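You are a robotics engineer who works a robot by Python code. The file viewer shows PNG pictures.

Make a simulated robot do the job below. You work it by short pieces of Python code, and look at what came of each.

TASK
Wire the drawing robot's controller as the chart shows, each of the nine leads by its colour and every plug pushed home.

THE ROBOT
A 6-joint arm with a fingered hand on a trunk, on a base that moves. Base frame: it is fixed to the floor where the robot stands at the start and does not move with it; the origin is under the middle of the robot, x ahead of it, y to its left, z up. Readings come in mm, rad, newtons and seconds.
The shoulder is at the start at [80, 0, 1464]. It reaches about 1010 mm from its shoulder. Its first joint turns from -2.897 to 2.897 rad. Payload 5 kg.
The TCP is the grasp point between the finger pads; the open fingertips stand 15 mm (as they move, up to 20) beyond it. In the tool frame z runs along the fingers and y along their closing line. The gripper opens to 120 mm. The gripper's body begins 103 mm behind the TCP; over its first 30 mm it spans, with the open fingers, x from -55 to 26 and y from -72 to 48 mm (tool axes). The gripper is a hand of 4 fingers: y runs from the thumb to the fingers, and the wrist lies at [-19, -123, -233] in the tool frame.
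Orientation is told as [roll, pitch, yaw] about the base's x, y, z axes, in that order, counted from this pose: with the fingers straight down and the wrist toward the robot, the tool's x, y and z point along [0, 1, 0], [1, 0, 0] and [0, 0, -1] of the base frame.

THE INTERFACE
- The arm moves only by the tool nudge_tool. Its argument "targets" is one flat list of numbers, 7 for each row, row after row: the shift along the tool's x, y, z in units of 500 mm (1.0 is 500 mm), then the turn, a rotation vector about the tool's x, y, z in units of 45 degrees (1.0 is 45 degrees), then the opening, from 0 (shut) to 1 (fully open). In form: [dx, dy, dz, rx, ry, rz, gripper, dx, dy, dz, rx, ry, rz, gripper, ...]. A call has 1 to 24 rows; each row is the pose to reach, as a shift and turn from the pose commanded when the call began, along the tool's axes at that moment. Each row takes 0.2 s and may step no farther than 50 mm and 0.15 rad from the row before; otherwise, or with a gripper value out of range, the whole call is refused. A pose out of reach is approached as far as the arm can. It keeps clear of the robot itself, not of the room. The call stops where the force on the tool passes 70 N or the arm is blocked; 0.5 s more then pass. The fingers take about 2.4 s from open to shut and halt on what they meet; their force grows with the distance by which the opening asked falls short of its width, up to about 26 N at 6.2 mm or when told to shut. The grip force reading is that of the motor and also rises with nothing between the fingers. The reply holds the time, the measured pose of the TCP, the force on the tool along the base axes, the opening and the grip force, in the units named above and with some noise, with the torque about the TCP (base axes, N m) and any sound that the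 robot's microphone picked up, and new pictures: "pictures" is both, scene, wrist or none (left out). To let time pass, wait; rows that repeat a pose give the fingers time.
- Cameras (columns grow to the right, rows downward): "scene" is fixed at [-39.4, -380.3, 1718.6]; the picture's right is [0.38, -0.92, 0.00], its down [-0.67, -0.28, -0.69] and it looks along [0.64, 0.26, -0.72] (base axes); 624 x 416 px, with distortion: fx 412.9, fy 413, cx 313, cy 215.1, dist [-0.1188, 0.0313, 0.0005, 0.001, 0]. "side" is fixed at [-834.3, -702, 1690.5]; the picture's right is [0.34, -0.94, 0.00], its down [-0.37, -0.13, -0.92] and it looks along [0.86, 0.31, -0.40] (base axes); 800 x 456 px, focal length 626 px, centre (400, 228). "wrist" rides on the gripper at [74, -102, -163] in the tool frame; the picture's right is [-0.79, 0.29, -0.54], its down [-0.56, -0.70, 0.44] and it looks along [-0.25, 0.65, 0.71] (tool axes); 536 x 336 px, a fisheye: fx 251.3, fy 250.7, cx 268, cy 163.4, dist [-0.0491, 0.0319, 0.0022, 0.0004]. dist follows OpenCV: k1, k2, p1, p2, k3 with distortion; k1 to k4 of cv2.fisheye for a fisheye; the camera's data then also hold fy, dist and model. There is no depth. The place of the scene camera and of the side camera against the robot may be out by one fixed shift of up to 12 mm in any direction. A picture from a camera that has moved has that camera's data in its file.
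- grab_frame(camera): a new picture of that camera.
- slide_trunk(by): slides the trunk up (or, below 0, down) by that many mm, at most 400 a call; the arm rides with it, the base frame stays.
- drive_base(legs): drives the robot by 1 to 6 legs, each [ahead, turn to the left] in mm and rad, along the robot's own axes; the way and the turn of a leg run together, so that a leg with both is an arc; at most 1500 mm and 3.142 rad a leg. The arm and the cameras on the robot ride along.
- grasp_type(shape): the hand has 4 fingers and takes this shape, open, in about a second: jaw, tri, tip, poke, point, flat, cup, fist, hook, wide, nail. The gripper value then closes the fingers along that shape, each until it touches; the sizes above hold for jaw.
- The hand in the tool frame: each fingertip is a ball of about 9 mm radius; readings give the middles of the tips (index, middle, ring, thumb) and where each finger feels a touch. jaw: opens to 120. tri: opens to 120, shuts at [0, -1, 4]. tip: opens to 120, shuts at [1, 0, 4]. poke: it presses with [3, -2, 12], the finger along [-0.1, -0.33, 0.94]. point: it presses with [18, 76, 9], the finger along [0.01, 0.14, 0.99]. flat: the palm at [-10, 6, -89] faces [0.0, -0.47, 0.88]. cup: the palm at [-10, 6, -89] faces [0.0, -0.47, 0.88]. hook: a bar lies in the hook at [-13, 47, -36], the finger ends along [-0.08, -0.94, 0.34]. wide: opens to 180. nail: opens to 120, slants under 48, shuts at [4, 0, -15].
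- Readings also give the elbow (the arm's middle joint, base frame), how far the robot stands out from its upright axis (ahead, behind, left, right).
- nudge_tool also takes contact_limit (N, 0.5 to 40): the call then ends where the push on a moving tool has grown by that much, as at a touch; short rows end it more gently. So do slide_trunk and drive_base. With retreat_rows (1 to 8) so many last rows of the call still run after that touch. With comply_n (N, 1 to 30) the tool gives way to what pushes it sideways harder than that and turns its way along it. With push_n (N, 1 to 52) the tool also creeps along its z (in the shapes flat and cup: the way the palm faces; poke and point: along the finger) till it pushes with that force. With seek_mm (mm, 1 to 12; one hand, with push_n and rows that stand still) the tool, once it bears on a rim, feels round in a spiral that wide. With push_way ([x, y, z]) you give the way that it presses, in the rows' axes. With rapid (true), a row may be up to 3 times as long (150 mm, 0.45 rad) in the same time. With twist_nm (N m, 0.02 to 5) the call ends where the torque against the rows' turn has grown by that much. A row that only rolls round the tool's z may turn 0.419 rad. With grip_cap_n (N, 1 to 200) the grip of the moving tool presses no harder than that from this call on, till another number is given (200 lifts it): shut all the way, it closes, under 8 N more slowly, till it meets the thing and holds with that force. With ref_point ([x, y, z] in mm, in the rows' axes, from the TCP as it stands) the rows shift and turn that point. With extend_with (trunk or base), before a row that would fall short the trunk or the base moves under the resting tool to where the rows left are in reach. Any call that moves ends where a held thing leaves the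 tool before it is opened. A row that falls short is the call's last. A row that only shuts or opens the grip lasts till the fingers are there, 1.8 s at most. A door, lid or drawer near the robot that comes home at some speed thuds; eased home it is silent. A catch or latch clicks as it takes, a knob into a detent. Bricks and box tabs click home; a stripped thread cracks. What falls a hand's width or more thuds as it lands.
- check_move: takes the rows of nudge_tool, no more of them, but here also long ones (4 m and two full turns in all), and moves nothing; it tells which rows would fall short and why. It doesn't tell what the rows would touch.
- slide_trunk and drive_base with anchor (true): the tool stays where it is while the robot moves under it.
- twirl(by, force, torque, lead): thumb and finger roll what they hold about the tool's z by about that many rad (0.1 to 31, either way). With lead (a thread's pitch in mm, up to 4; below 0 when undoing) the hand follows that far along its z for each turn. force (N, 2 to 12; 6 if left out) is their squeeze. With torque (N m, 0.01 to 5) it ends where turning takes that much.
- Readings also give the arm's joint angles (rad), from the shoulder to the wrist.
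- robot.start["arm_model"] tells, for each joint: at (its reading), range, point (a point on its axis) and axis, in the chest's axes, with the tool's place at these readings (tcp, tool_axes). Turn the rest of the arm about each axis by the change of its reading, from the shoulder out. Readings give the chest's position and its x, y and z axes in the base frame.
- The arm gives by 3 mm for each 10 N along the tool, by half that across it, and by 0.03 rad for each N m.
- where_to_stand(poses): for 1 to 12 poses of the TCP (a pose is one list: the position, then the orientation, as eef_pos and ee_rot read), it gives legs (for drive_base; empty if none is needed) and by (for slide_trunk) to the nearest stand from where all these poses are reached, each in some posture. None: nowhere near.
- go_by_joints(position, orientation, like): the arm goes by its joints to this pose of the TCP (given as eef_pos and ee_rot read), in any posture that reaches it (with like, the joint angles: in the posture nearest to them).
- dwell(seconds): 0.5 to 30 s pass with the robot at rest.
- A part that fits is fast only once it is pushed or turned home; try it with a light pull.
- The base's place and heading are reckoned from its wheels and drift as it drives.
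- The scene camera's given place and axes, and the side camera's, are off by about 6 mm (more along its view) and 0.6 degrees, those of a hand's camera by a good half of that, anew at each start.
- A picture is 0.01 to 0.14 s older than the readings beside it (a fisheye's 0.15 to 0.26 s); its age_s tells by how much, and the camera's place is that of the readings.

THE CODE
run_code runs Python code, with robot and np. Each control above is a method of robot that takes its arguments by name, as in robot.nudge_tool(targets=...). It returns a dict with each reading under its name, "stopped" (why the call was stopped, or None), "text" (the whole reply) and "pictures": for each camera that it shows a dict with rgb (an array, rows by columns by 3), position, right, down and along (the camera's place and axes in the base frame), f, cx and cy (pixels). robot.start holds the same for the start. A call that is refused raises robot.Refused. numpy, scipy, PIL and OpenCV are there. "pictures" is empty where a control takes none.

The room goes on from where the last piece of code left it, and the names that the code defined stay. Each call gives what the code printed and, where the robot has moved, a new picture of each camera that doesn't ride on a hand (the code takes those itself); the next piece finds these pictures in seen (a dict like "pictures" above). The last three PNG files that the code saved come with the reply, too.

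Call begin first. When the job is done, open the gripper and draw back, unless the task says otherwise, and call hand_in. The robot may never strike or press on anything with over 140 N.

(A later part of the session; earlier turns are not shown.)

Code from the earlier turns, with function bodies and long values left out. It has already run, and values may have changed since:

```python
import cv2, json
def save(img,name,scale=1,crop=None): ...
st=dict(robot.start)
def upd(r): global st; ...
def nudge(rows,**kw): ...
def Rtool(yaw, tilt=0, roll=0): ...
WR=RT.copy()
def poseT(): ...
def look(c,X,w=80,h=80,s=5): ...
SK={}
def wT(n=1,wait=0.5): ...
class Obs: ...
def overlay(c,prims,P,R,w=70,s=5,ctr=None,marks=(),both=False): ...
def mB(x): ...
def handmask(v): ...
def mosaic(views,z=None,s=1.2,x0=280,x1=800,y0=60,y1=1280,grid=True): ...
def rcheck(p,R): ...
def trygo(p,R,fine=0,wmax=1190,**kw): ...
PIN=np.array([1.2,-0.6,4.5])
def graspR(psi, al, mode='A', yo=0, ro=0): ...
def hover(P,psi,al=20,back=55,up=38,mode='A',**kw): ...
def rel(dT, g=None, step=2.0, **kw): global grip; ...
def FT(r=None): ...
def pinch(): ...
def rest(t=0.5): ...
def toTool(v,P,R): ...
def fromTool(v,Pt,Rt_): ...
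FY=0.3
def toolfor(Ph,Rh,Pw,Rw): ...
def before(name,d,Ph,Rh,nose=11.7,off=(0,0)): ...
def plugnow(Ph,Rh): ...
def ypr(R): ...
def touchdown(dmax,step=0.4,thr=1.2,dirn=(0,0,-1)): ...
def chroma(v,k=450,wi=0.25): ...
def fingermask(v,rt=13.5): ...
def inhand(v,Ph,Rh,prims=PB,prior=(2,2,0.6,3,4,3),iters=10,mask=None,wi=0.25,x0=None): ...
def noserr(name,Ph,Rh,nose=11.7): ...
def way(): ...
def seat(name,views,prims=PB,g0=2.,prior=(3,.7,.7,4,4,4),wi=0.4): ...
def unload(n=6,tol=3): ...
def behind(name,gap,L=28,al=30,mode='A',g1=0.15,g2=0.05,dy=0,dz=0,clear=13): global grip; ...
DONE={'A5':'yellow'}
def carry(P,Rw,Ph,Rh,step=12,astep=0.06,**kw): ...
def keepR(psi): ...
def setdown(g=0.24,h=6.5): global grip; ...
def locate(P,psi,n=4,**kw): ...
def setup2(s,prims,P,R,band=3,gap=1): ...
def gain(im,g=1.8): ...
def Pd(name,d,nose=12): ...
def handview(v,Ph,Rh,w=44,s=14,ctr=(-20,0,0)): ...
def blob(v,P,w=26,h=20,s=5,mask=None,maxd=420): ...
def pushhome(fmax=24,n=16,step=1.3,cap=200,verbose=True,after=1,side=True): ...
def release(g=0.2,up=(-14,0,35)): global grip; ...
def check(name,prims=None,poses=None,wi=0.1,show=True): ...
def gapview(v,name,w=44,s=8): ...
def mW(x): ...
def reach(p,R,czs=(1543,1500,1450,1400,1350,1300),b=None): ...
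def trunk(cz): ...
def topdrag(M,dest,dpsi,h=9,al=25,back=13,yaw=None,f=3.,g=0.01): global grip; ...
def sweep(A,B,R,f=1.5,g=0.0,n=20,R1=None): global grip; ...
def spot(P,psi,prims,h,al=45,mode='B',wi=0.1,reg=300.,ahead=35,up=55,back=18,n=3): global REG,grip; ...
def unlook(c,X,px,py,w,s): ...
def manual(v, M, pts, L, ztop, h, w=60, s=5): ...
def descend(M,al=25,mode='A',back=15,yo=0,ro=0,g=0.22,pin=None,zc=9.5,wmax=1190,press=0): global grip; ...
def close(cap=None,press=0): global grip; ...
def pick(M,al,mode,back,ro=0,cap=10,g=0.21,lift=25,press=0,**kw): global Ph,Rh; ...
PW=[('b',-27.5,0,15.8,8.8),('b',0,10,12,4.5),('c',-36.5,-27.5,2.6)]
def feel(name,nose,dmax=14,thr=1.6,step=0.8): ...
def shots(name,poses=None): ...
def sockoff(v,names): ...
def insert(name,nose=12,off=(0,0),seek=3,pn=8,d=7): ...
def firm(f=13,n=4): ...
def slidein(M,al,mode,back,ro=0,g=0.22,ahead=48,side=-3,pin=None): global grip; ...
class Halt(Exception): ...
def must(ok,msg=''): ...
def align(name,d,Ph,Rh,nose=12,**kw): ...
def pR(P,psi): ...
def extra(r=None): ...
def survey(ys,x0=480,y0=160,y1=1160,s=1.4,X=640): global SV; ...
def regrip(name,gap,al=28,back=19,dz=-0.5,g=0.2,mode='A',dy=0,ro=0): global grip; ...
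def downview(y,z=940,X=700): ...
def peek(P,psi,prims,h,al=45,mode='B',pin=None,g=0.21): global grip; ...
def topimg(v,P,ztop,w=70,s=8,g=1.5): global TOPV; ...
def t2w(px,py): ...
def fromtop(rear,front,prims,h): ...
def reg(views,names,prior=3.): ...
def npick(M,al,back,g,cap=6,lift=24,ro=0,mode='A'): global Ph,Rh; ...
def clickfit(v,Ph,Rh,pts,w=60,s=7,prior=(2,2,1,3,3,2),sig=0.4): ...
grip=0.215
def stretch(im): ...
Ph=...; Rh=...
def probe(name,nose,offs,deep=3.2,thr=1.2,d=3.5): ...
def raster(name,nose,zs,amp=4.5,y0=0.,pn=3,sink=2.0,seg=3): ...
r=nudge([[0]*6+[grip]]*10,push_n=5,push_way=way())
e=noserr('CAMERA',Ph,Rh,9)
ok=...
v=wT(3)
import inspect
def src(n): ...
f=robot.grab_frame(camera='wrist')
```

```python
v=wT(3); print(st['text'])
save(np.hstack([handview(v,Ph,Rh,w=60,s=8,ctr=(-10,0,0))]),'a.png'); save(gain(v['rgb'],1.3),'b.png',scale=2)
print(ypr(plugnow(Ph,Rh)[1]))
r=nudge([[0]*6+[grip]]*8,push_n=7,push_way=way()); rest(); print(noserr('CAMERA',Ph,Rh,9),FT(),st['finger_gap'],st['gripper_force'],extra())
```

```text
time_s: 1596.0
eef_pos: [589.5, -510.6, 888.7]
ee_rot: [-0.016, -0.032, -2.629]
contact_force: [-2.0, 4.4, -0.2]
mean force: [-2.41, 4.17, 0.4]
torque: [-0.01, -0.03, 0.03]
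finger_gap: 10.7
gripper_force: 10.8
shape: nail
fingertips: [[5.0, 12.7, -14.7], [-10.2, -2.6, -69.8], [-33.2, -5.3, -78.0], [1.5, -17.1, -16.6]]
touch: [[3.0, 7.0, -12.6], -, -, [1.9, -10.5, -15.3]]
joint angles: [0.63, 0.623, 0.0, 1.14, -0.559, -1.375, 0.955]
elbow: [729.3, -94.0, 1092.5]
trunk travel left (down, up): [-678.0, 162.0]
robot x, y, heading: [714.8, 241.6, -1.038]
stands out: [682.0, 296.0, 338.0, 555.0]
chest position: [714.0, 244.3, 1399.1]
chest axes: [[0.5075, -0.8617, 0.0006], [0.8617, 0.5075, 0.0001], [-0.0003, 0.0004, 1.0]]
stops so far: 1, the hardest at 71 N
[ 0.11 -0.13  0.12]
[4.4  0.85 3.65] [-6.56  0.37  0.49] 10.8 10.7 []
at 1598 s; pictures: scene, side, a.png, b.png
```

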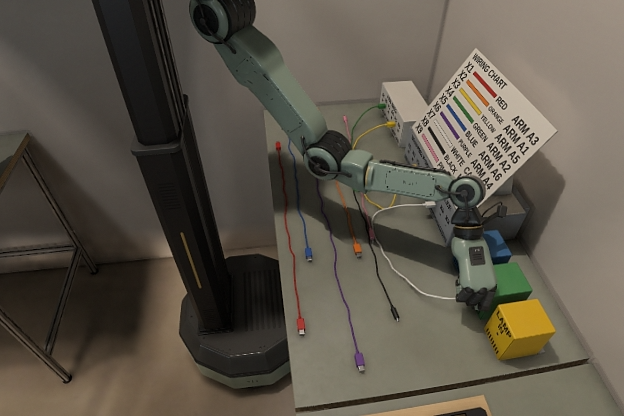

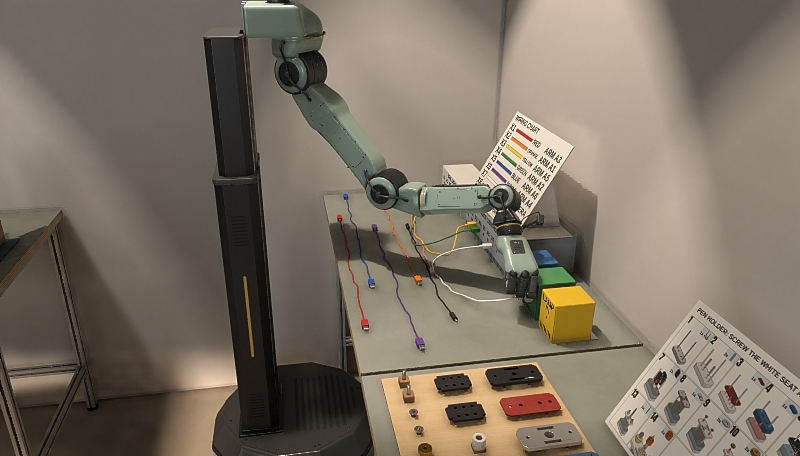

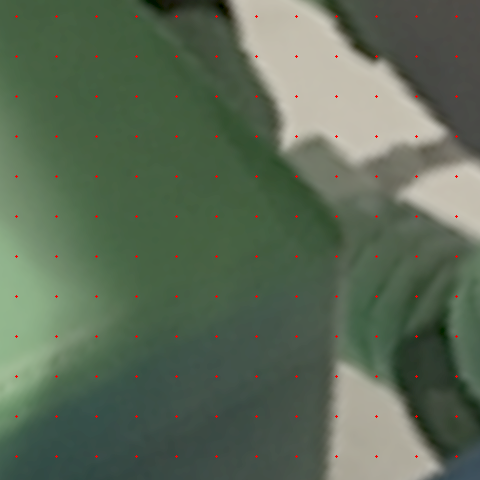

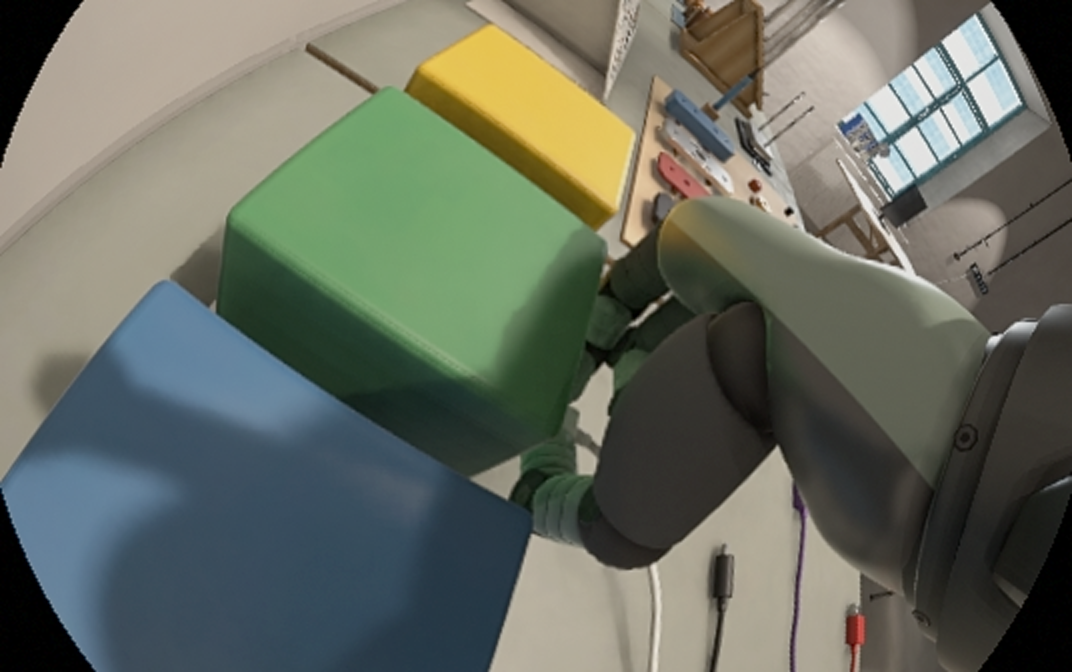

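```python
ok=pushhome(fmax=19,n=10,step=1.1,cap=None); print(ok,noserr('CAMERA',Ph,Rh,9),st.get('touch'),st['torque'])
```

```text
[0.84 0.44 0.3 ] [-8.36  0.64  1.08] 10.8 11.1 []
[0.89 0.52 0.3 ] [-8.11  1.45  1.39] 10.9 11.1 []
[1.25 0.55 0.5 ] [-9.14  1.08  1.57] 10.9 10.5 []
[1.67 0.88 0.2 ] [-9.91  0.62  1.54] 10.9 11.0 []
[ 4.17 -0.    0.5 ] [-10.13   1.11   1.  ] 10.9 11.1 []
[4.84 1.34 0.2 ] [-9.95  1.07  1.73] 10.9 11.1 []
[ 4.23  0.89 -0.5 ] [-9.68  0.72  0.69] 10.9 10.9 []
[5.5  1.88 1.5 ] [-9.47 -0.21  1.36] 10.9 11.2 []
[7.41 1.58 1.2 ] [-10.69  -0.06   0.39] 10.8 11.4 []
[9.26 1.77 1.9 ] [-12.52   0.74   0.36] 10.9 11.0 []
False [13.62  2.5   5.67] [[2.6, 7.1, -11.9], None, None, [3.4, -9.7, -15.5]] [-0.29, -0.12, -0.03]
at 1610 s; pictures: scene, side
```

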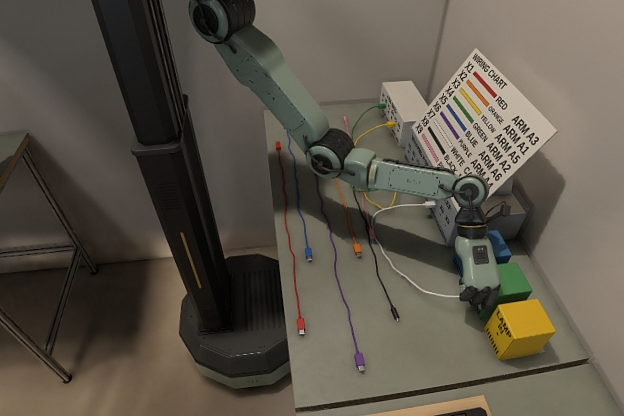

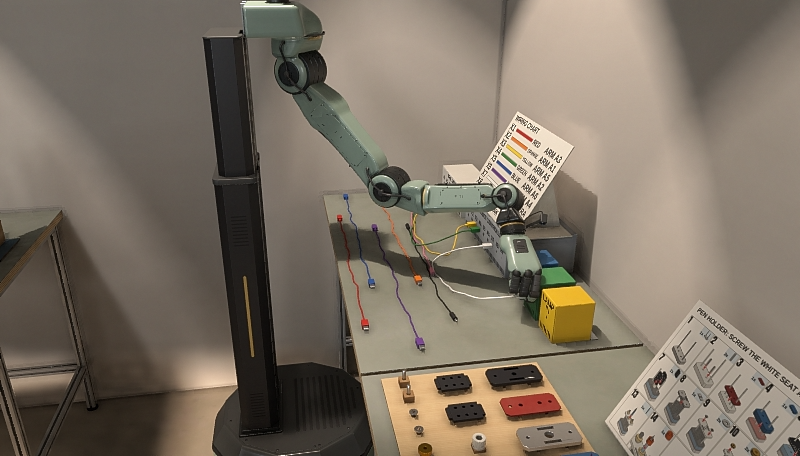

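```python
v=wT(4); print(st['text'])
sd=robot.grab_frame(camera='side')['pictures']['side']['rgb']; sc=robot.grab_frame(camera='scene')['pictures']['scene']['rgb']
a=cv2.resize(sd[240:340,470:590],None,fx=5,fy=5,interpolation=cv2.INTER_CUBIC); b=cv2.resize(sc[240:340,430:550],None,fx=5,fy=5,interpolation=cv2.INTER_CUBIC)
save(gain(np.hstack([a,b]),1.4),'a.png'); save(gain(v['rgb'],1.3),'b.png',scale=2); print(pinch(),SK['CAMERA'],FT(),np.array(st['torque'])@WR)
```

```text
time_s: 1610.3
eef_pos: [595.8, -519.1, 891.7]
ee_rot: [-0.012, -0.031, -2.631]
contact_force: [-6.0, 12.5, 0.7]
mean force: [-5.21, 11.46, 0.11]
torque: [-0.26, -0.09, -0.01]
finger_gap: 10.9
gripper_force: 11.1
shape: nail
fingertips: [[5.0, 13.7, -15.4], [-10.2, -2.6, -69.8], [-33.2, -5.3, -78.0], [3.0, -18.3, -15.8]]
touch: [[1.5, 6.7, -11.6], -, -, [3.6, -9.9, -15.2]]
joint angles: [0.62, 0.649, 0.0, 1.094, -0.565, -1.367, 0.979]
elbow: [729.9, -101.9, 1099.8]
trunk travel left (down, up): [-678.0, 162.0]
robot x, y, heading: [714.8, 241.6, -1.038]
stands out: [692.0, 296.0, 338.0, 554.0]
chest position: [713.4, 244.7, 1400.1]
chest axes: [[0.5074, -0.8617, 0.0015], [0.8617, 0.5074, 0.0], [-0.0007, 0.0013, 1.0]]
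stops so far: 1, the hardest at 71 N
[753.02 255.21 907.17] [765.64 253.41 899.98] [-12.52   1.28   0.11] [-0.05 -0.27 -0.01]
at 1610 s; pictures: scene, side, a.png, b.png
```

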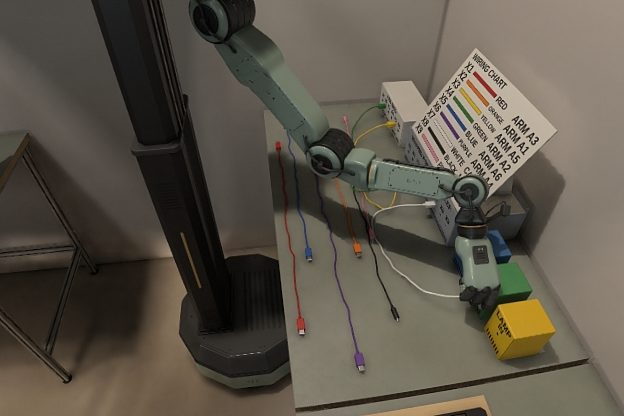

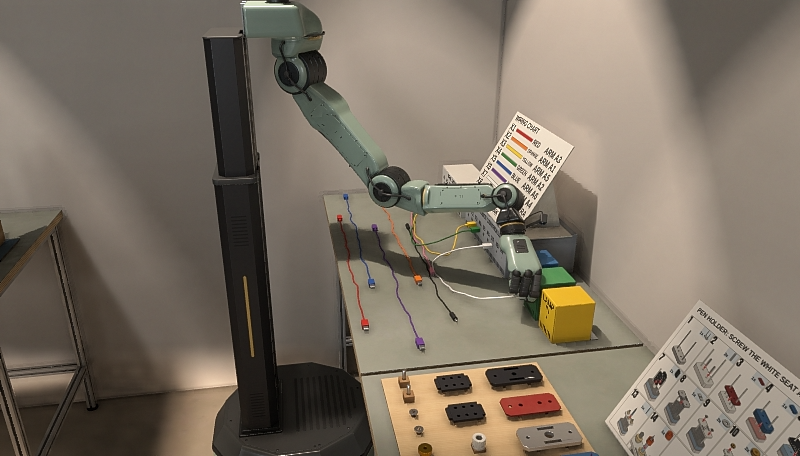

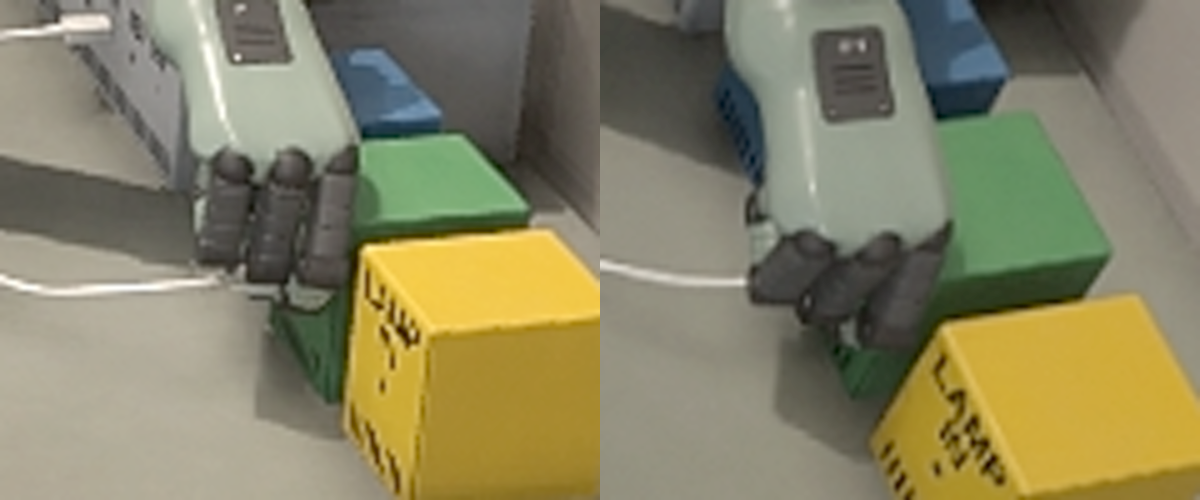

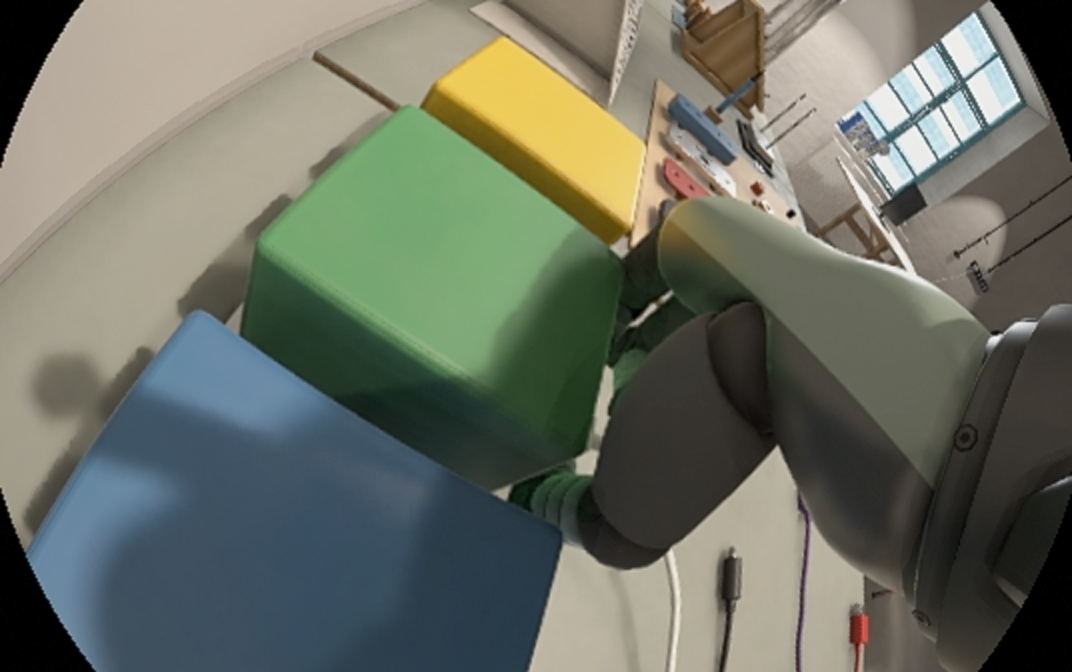

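```python
for i in range(5):
    rel([-1,0,0],step=1); rest(); print(pinch(),FT())
    if FT()[0]>-2.5: break
for d in ([0,0,-1.5],[0,0,-1.5],[0,0,-1.5],[0,0,1.5],[0,0,1.5],[0,-1.5,0],[0,-1.5,0],[0,1.5,0],[0,1.5,0],[0,1.5,0],[0,-1.5,0]):
    rel(d,step=0.75); rest(); print(d,pinch(),FT(),st['finger_gap'])
    if abs(FT()[1:]).max()>6: break
```

```text
[753.28 255.26 907.28] [-10.13   0.59   1.13]
[753.45 255.64 907.21] [-7.64  1.46  1.3 ]
[753.27 255.26 905.68] [-6.36  0.12  1.86]
[750.77 255.27 905.61] [-4.26  0.59  0.63]
[750.77 255.27 905.51] [-3.97  0.51  0.39]
[0, 0, -1.5] [752.56 254.92 905.01] [-3.73  0.88  1.49] 10.8
[0, 0, -1.5] [749.92 255.66 903.15] [-3.72  1.01  1.99] 10.8
[0, 0, -1.5] [749.64 255.46 903.63] [-3.52  1.    3.57] 10.9
[0, 0, 1.5] [749.98 255.64 903.22] [-3.01  1.26  2.6 ] 10.8
[0, 0, 1.5] [751.31 255.58 902.8 ] [-2.7   0.45  0.66] 10.7
[0, -1.5, 0] [751.3  254.16 904.48] [-3.68  1.57  0.04] 10.8
[0, -1.5, 0] [751.14 254.12 904.76] [-2.73  3.22  0.75] 10.8
[0, 1.5, 0] [751.14 254.12 904.76] [-2.42  3.11  1.02] 10.8
[0, 1.5, 0] [750.63 254.18 904.88] [-2.85 -1.31 -0.18] 10.6
[0, 1.5, 0] [750.98 254.53 904.33] [-3.78 -1.04  0.57] 10.7
[0, -1.5, 0] [751.13 254.71 904.92] [-2.88 -0.01  1.05] 10.7
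at 1629 s; pictures: scene, side
```

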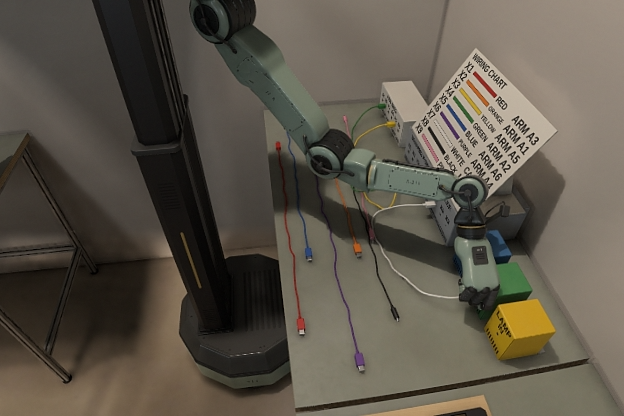

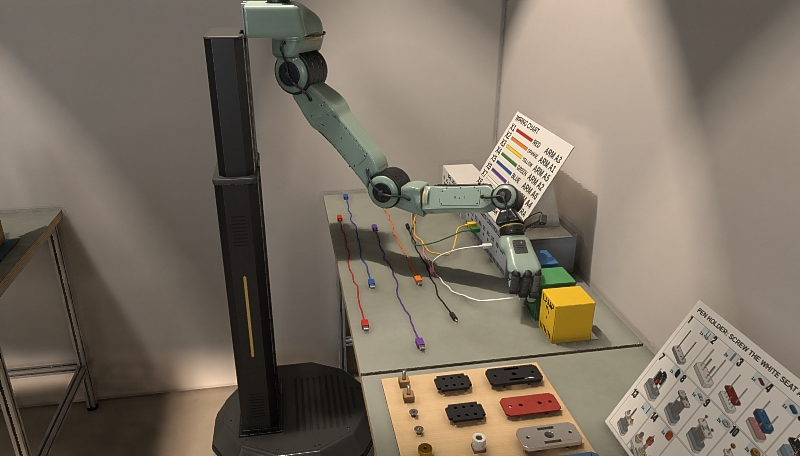

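```python
nudge([[0]*6+[grip]]*3,grip_cap_n=4); rest(); print(FT(),st['finger_gap'],st['gripper_force'])
G=pinch(); G[2]=903.5; G[1]=254.6; p,R=poseT(); pin=R.T@(pinch()-p); print(G,pin)
for al in (7,13,19,25):
    R=graspR(FY,al,'A',0,1); must(trygo(G-R@pin,R,astep=0.03,contact_limit=6)); rest(); print(al,pinch(),FT(),st['finger_gap'],st['gripper_force'],st.get('touch'))
v=wT(4); save(gain(v['rgb'],1.3),'b.png',scale=2); save(gain(look(v,SK['CAMERA']-[12,0,0],60,60,9),1.5),'a.png')
```

```text
[-2.95  0.19  0.78] 11.1 3.9
[751.07 254.6  903.5 ] [  3.9   -1.65 -15.4 ]
7 [750.16 254.86 904.18] [-2.96 -0.08  0.44] 11.1 3.7 [[4.8, 6.7, -14.7], None, None, [2.9, -10.7, -15.8]]
13 [752.17 254.59 903.9 ] [-4.44  1.12  0.46] 11.2 4.1 [[3.8, 7.0, -13.8], None, None, [3.9, -9.5, -16.0]]
19 [751.26 255.05 901.97] [-2.49 -1.56  1.39] 11.2 4.0 [[4.7, 7.2, -14.6], None, None, [2.8, -9.8, -15.4]]
25 [752.11 255.06 903.9 ] [-1.11  0.35 -1.5 ] 10.6 3.7 [[4.9, 7.3, -14.0], None, None, [3.5, -10.0, -15.4]]
at 1637 s; pictures: scene, side, b.png, a.png
```

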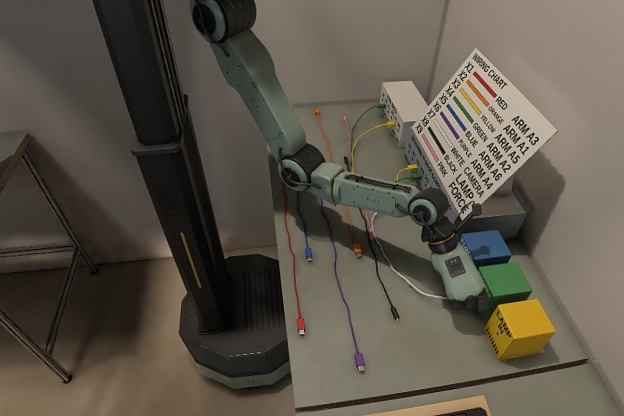

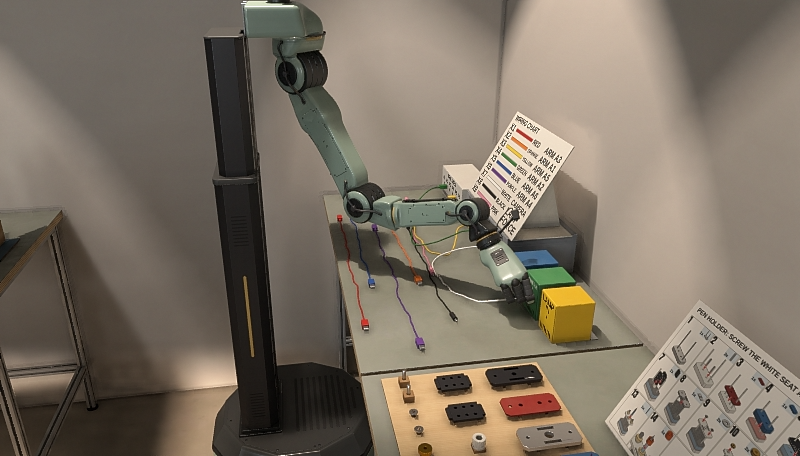

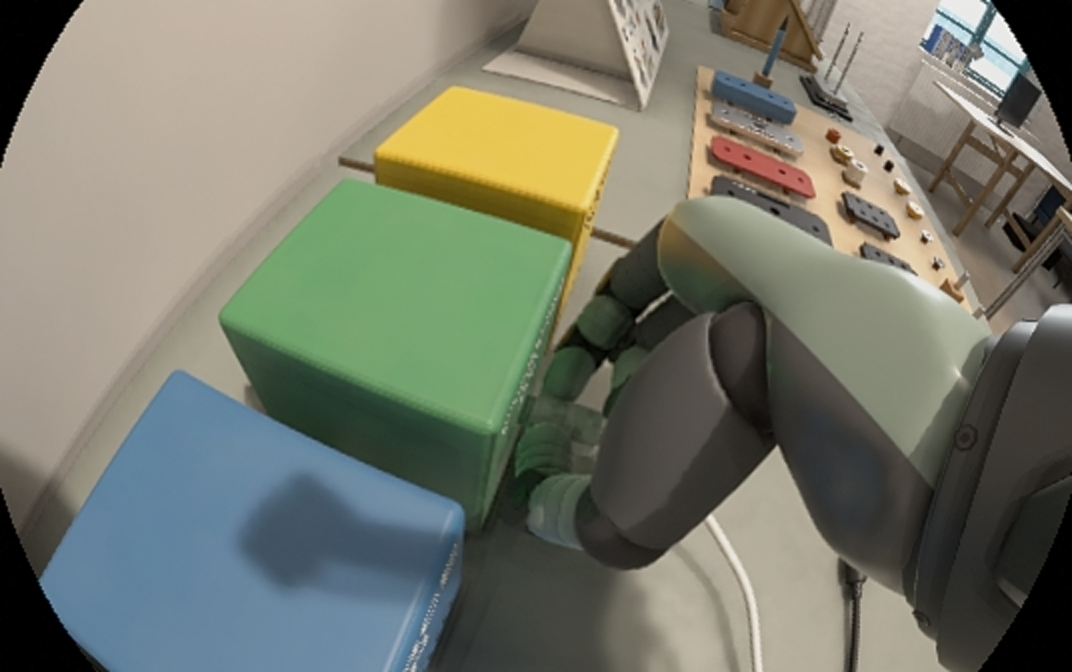

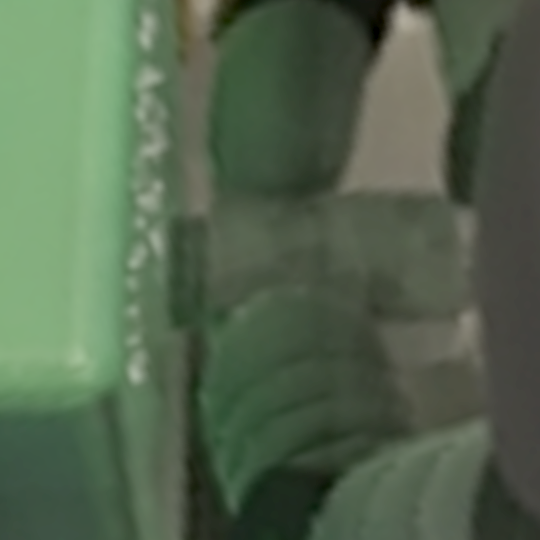

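```python
grip=0.15; nudge([[0]*6+[grip]]*2); rest(); print(st['finger_gap'],st.get('touch'),FT())
rel([-7,0,-2.0],step=1.5); rest(); v=wT(3); a=gain(look(v,SK['CAMERA']-[12,0,0],60,60,7),1.5); print(pinch(),FT())
grip=0.; nudge([[0]*6+[0.]]*4,grip_cap_n=12); rest(); print(st['finger_gap'],st['gripper_force'],st.get('touch'),FT())
v=wT(3); b=gain(look(v,SK['CAMERA']-[12,0,0],60,60,7),1.5); save(np.hstack([a,b]),'a.png')
```

```text
20.1 None [-0.06  0.33  0.2 ]
[743.46 253.57 901.77] [ 0.35 -0.13 -0.17]
12.7 12.2 [[4.5, 7.5, -15.0], None, None, [3.2, -9.7, -16.9]] [ 0.38  0.04 -0.23]
at 1644 s; pictures: scene, side, a.png
```

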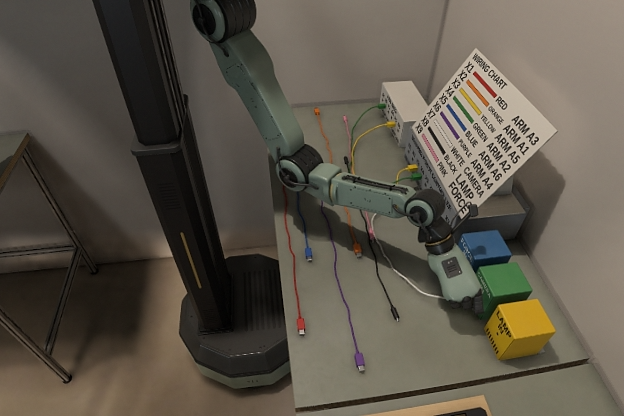

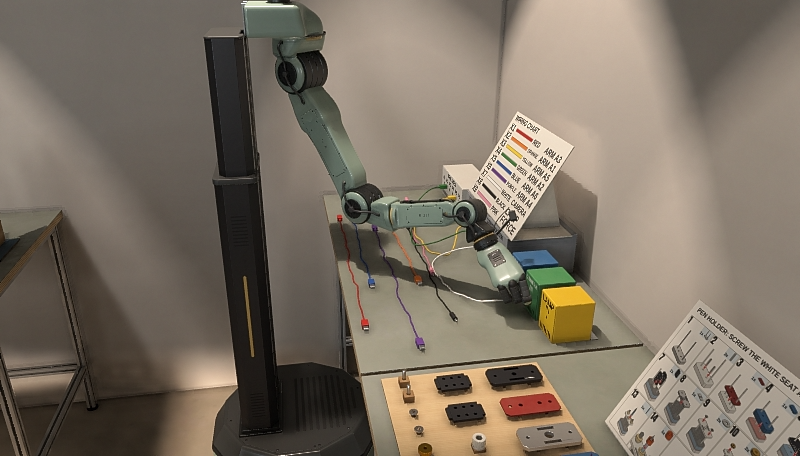

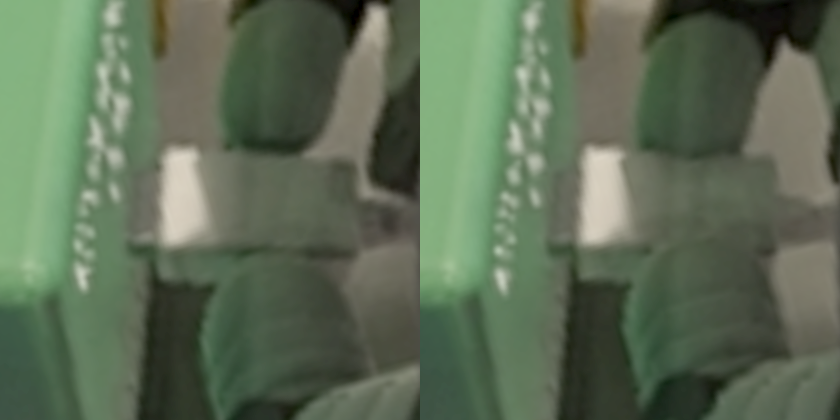

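```python
ok=pushhome(fmax=22,n=14,step=1.2,cap=200); print(ok,pinch(),st.get('touch'))
v=wT(3); save(gain(look(v,SK['CAMERA']-[12,0,0],60,60,8),1.5),'a.png')
```

```text
[0.48 1.22 1.  ] [-4.12  0.07  0.05] 11.0 26.0 []
[0.41 1.5  1.1 ] [-5.22 -0.63 -0.07] 10.9 25.7 []
[0.79 1.16 1.1 ] [-8.88 -0.14 -0.17] 10.9 25.1 []
[ 1.81  0.33 -1.1 ] [-11.52   0.37   0.14] 10.9 25.8 []
[ 2.88  0.17 -0.1 ] [-11.33   0.85  -0.47] 11.1 25.7 []
[ 5.17  0.92 -0.2 ] [-9.71  1.18  0.09] 11.1 26.8 ['heard: snap']
[ 5.34  0.82 -0.4 ] [-12.35   2.89   0.04] 11.3 25.5 []
True [749.65 254.18 901.8 ] [[5.9, 8.3, -11.8], None, None, [5.1, -9.5, -13.6]]
at 1654 s; pictures: scene, side, a.png
```

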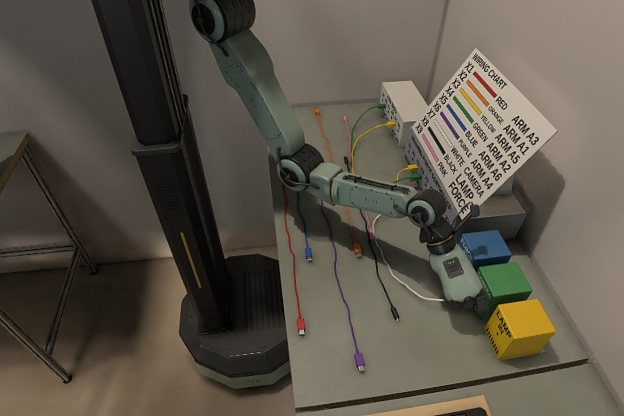

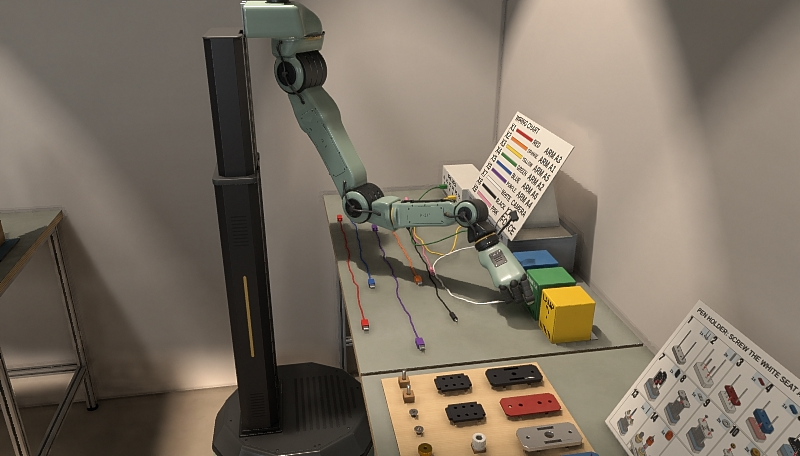

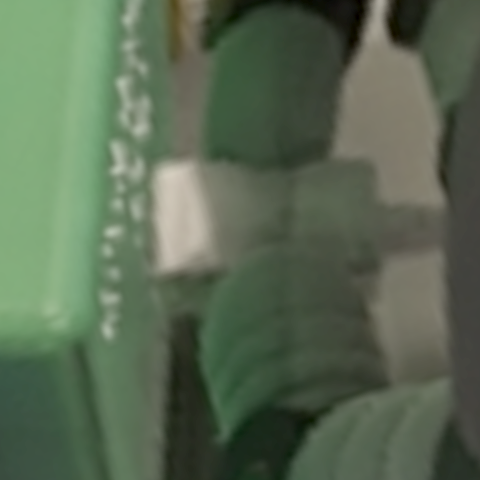

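```python
firm(15); release(g=0.2,up=(-25,0,35)); DONE['CAMERA']='white'; print(DONE)
v=wT(3); save(gain(look(v,SK['CAMERA']-[12,0,0],60,60,8),1.5),'a.png')
rel([-40,0,50],step=10)
print(poseT()[0])
im=survey([200,360,520],x0=380,y0=90,y1=800,s=1.6,X=600); save(gain(im,1.3),'b.png')
```

```text
firm [-16.85   2.38  -0.16] []
release at [-11.11   2.09   0.13]
{'A5': 'yellow', 'A2': 'green', 'X7': 'white', 'X3': 'yellow', 'X4': 'green', 'CAMERA': 'white'}
[686.26 252.34 972.  ]
SKIP [ 600.  360. 1000.] (array([ 0.86,  0.5 ,  0.  ,  1.8 ,  0.16, -2.01, -0.42]), np.float64(13.9), 0.0, np.float64(0.07)) [ 378.77  564.58 1061.36] [ 559.67  353.86 1261.07]
SKIP [ 600.  520. 1000.] (array([ 0.6 ,  0.3 ,  0.  ,  2.17,  0.09, -2.01, -0.19]), np.float64(70.1), 0.0, np.float64(0.13)) [ 359.56  650.12 1022.23] [ 558.76  514.17 1264.81]
at 1670 s; pictures: scene, side, a.png, b.png
```

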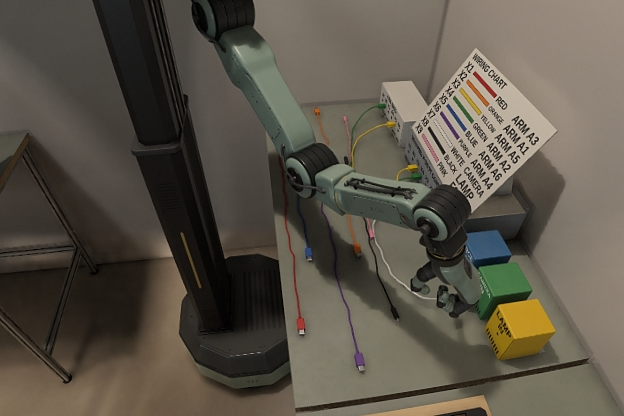

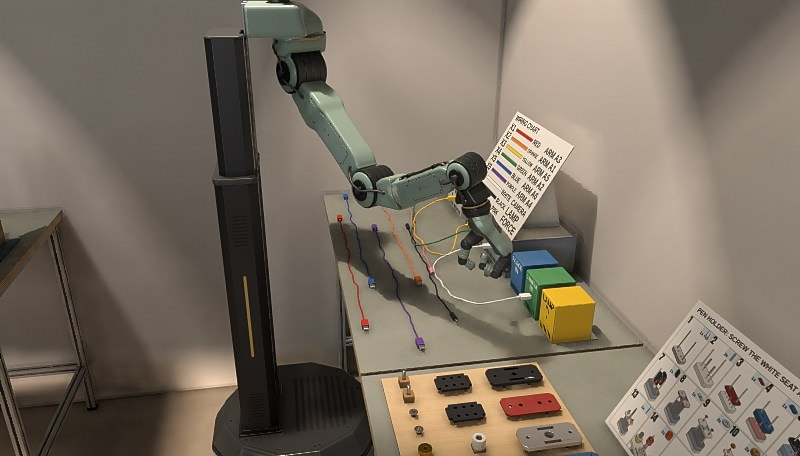

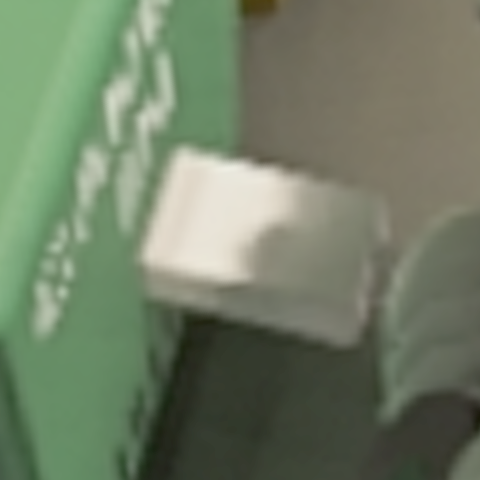

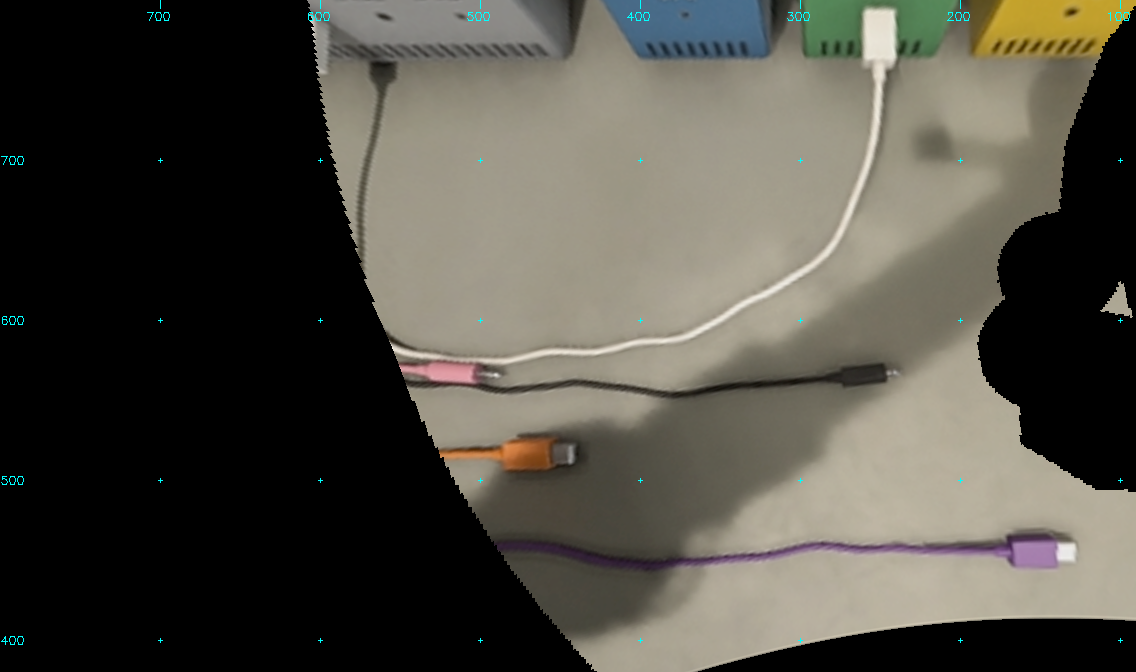

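```python
must(trygo([640,330,1020.],Rtool(-20,0,20))); trunk(1540)
im=survey([330,480,630,780,930,1050],x0=380,y0=200,y1=1220,s=1.5,X=640); save(gain(im,1.3),'b.png')
```

```text
trunk 1539.9 None [ 641.93  331.28 1021.4 ]
at 1686 s; pictures: scene, side, b.png
```

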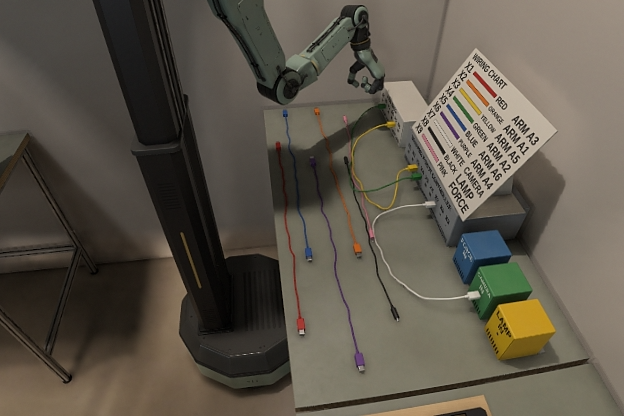

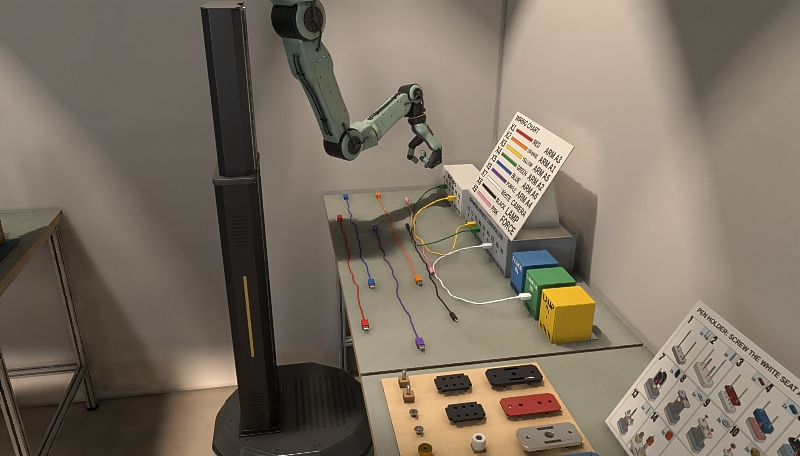

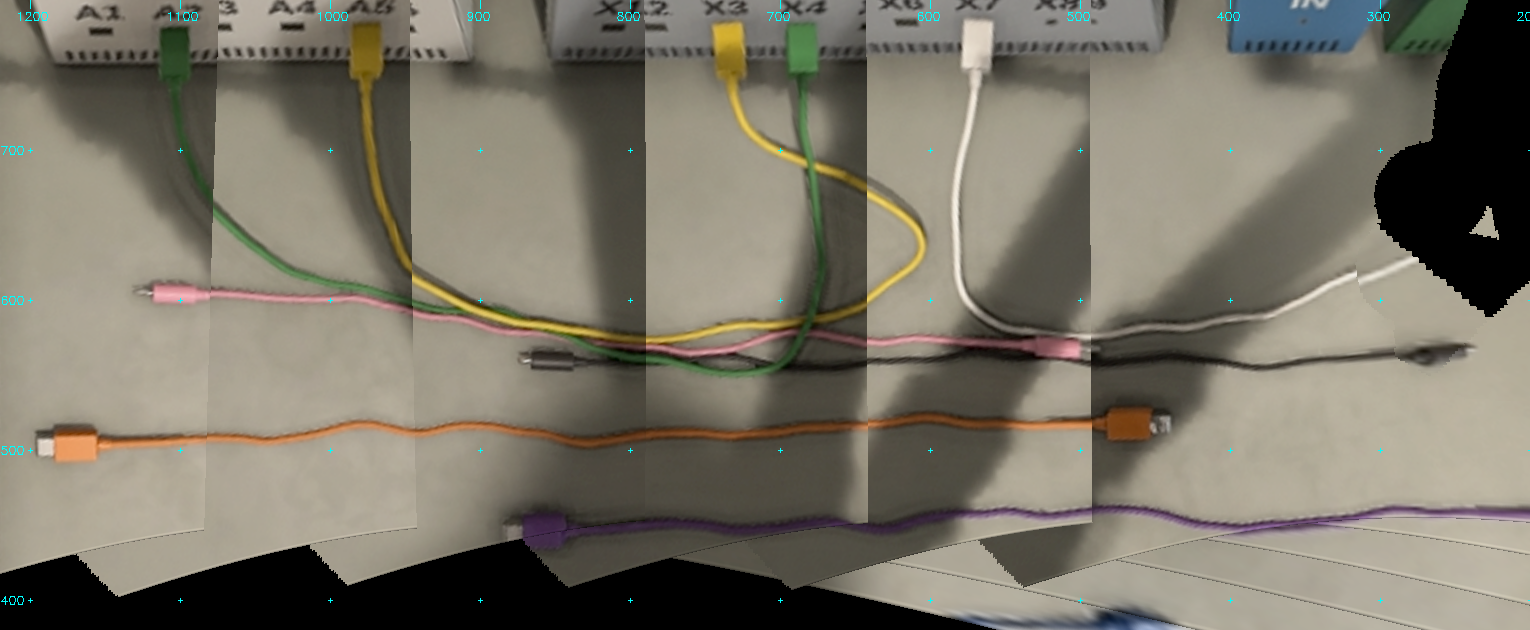

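```python
for psi,al in ((0,25),(30,25),(45,20),(90,12),(90,1)):
    R=graspR(psi,al,'A'); print(psi,al,reach(np.array([560,915,862.])-R@PIN,R),reach(np.array([560,850,862.])-R@PIN,R))
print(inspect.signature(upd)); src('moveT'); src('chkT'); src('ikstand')
```

```text
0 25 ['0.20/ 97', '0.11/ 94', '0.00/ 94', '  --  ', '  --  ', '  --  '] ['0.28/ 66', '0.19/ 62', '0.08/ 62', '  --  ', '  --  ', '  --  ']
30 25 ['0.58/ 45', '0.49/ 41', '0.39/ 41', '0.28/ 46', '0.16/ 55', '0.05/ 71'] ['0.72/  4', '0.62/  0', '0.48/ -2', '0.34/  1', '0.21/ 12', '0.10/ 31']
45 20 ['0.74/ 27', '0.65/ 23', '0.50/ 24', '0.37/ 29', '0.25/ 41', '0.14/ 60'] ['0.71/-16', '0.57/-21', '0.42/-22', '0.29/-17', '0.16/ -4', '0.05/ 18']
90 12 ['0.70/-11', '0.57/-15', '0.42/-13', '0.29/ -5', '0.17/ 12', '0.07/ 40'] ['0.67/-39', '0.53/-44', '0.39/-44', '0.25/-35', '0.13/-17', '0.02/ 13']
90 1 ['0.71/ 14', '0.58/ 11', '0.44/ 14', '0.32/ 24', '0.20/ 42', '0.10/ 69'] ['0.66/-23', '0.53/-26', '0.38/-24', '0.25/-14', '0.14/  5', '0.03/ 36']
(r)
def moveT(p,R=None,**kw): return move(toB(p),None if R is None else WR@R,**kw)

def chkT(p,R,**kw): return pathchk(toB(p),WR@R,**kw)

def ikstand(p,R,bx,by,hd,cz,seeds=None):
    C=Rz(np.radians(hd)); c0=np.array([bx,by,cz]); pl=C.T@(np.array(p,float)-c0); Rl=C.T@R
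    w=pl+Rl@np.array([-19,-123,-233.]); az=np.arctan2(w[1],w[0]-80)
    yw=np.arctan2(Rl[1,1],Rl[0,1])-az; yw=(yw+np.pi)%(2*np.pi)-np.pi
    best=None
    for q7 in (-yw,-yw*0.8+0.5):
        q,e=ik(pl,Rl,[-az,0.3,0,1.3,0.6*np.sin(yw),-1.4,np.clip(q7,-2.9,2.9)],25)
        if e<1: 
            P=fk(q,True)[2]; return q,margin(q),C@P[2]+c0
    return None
at 1686 s; pictures: none, as the robot has not moved
```

```python
upd(robot.grasp_type(shape='tip')); grip=0.0
R=graspR(10,25,'A')
must(trygo([575,930,960.],R))
sweep((556,915),(622,915),R,f=1.5,n=20)
R=graspR(90,12,'A'); print(rcheck(np.array([560,850,900.]),R))
im=survey([780,900],x0=480,y0=620,y1=1180,s=2.2,X=640); save(gain(im,1.3),'b.png')
```

```text
[(866.3, -0.28), (865.7, 1.47)] [-0.08  0.9   0.79] [0.08 0.12 1.55]
[] [623.41 914.93 863.29] [-1.07  0.16  1.2 ]
would fall short: row 4, 5, 6 (row 4: the arm would meet the robot's body; short by 17.0 mm and 0.262 rad; the last pose is in reach with the trunk moved by -200.0 mm; with extend_with the robot looks for a place from which the rows are in reach)
at 1714 s; pictures: scene, side, b.png
```

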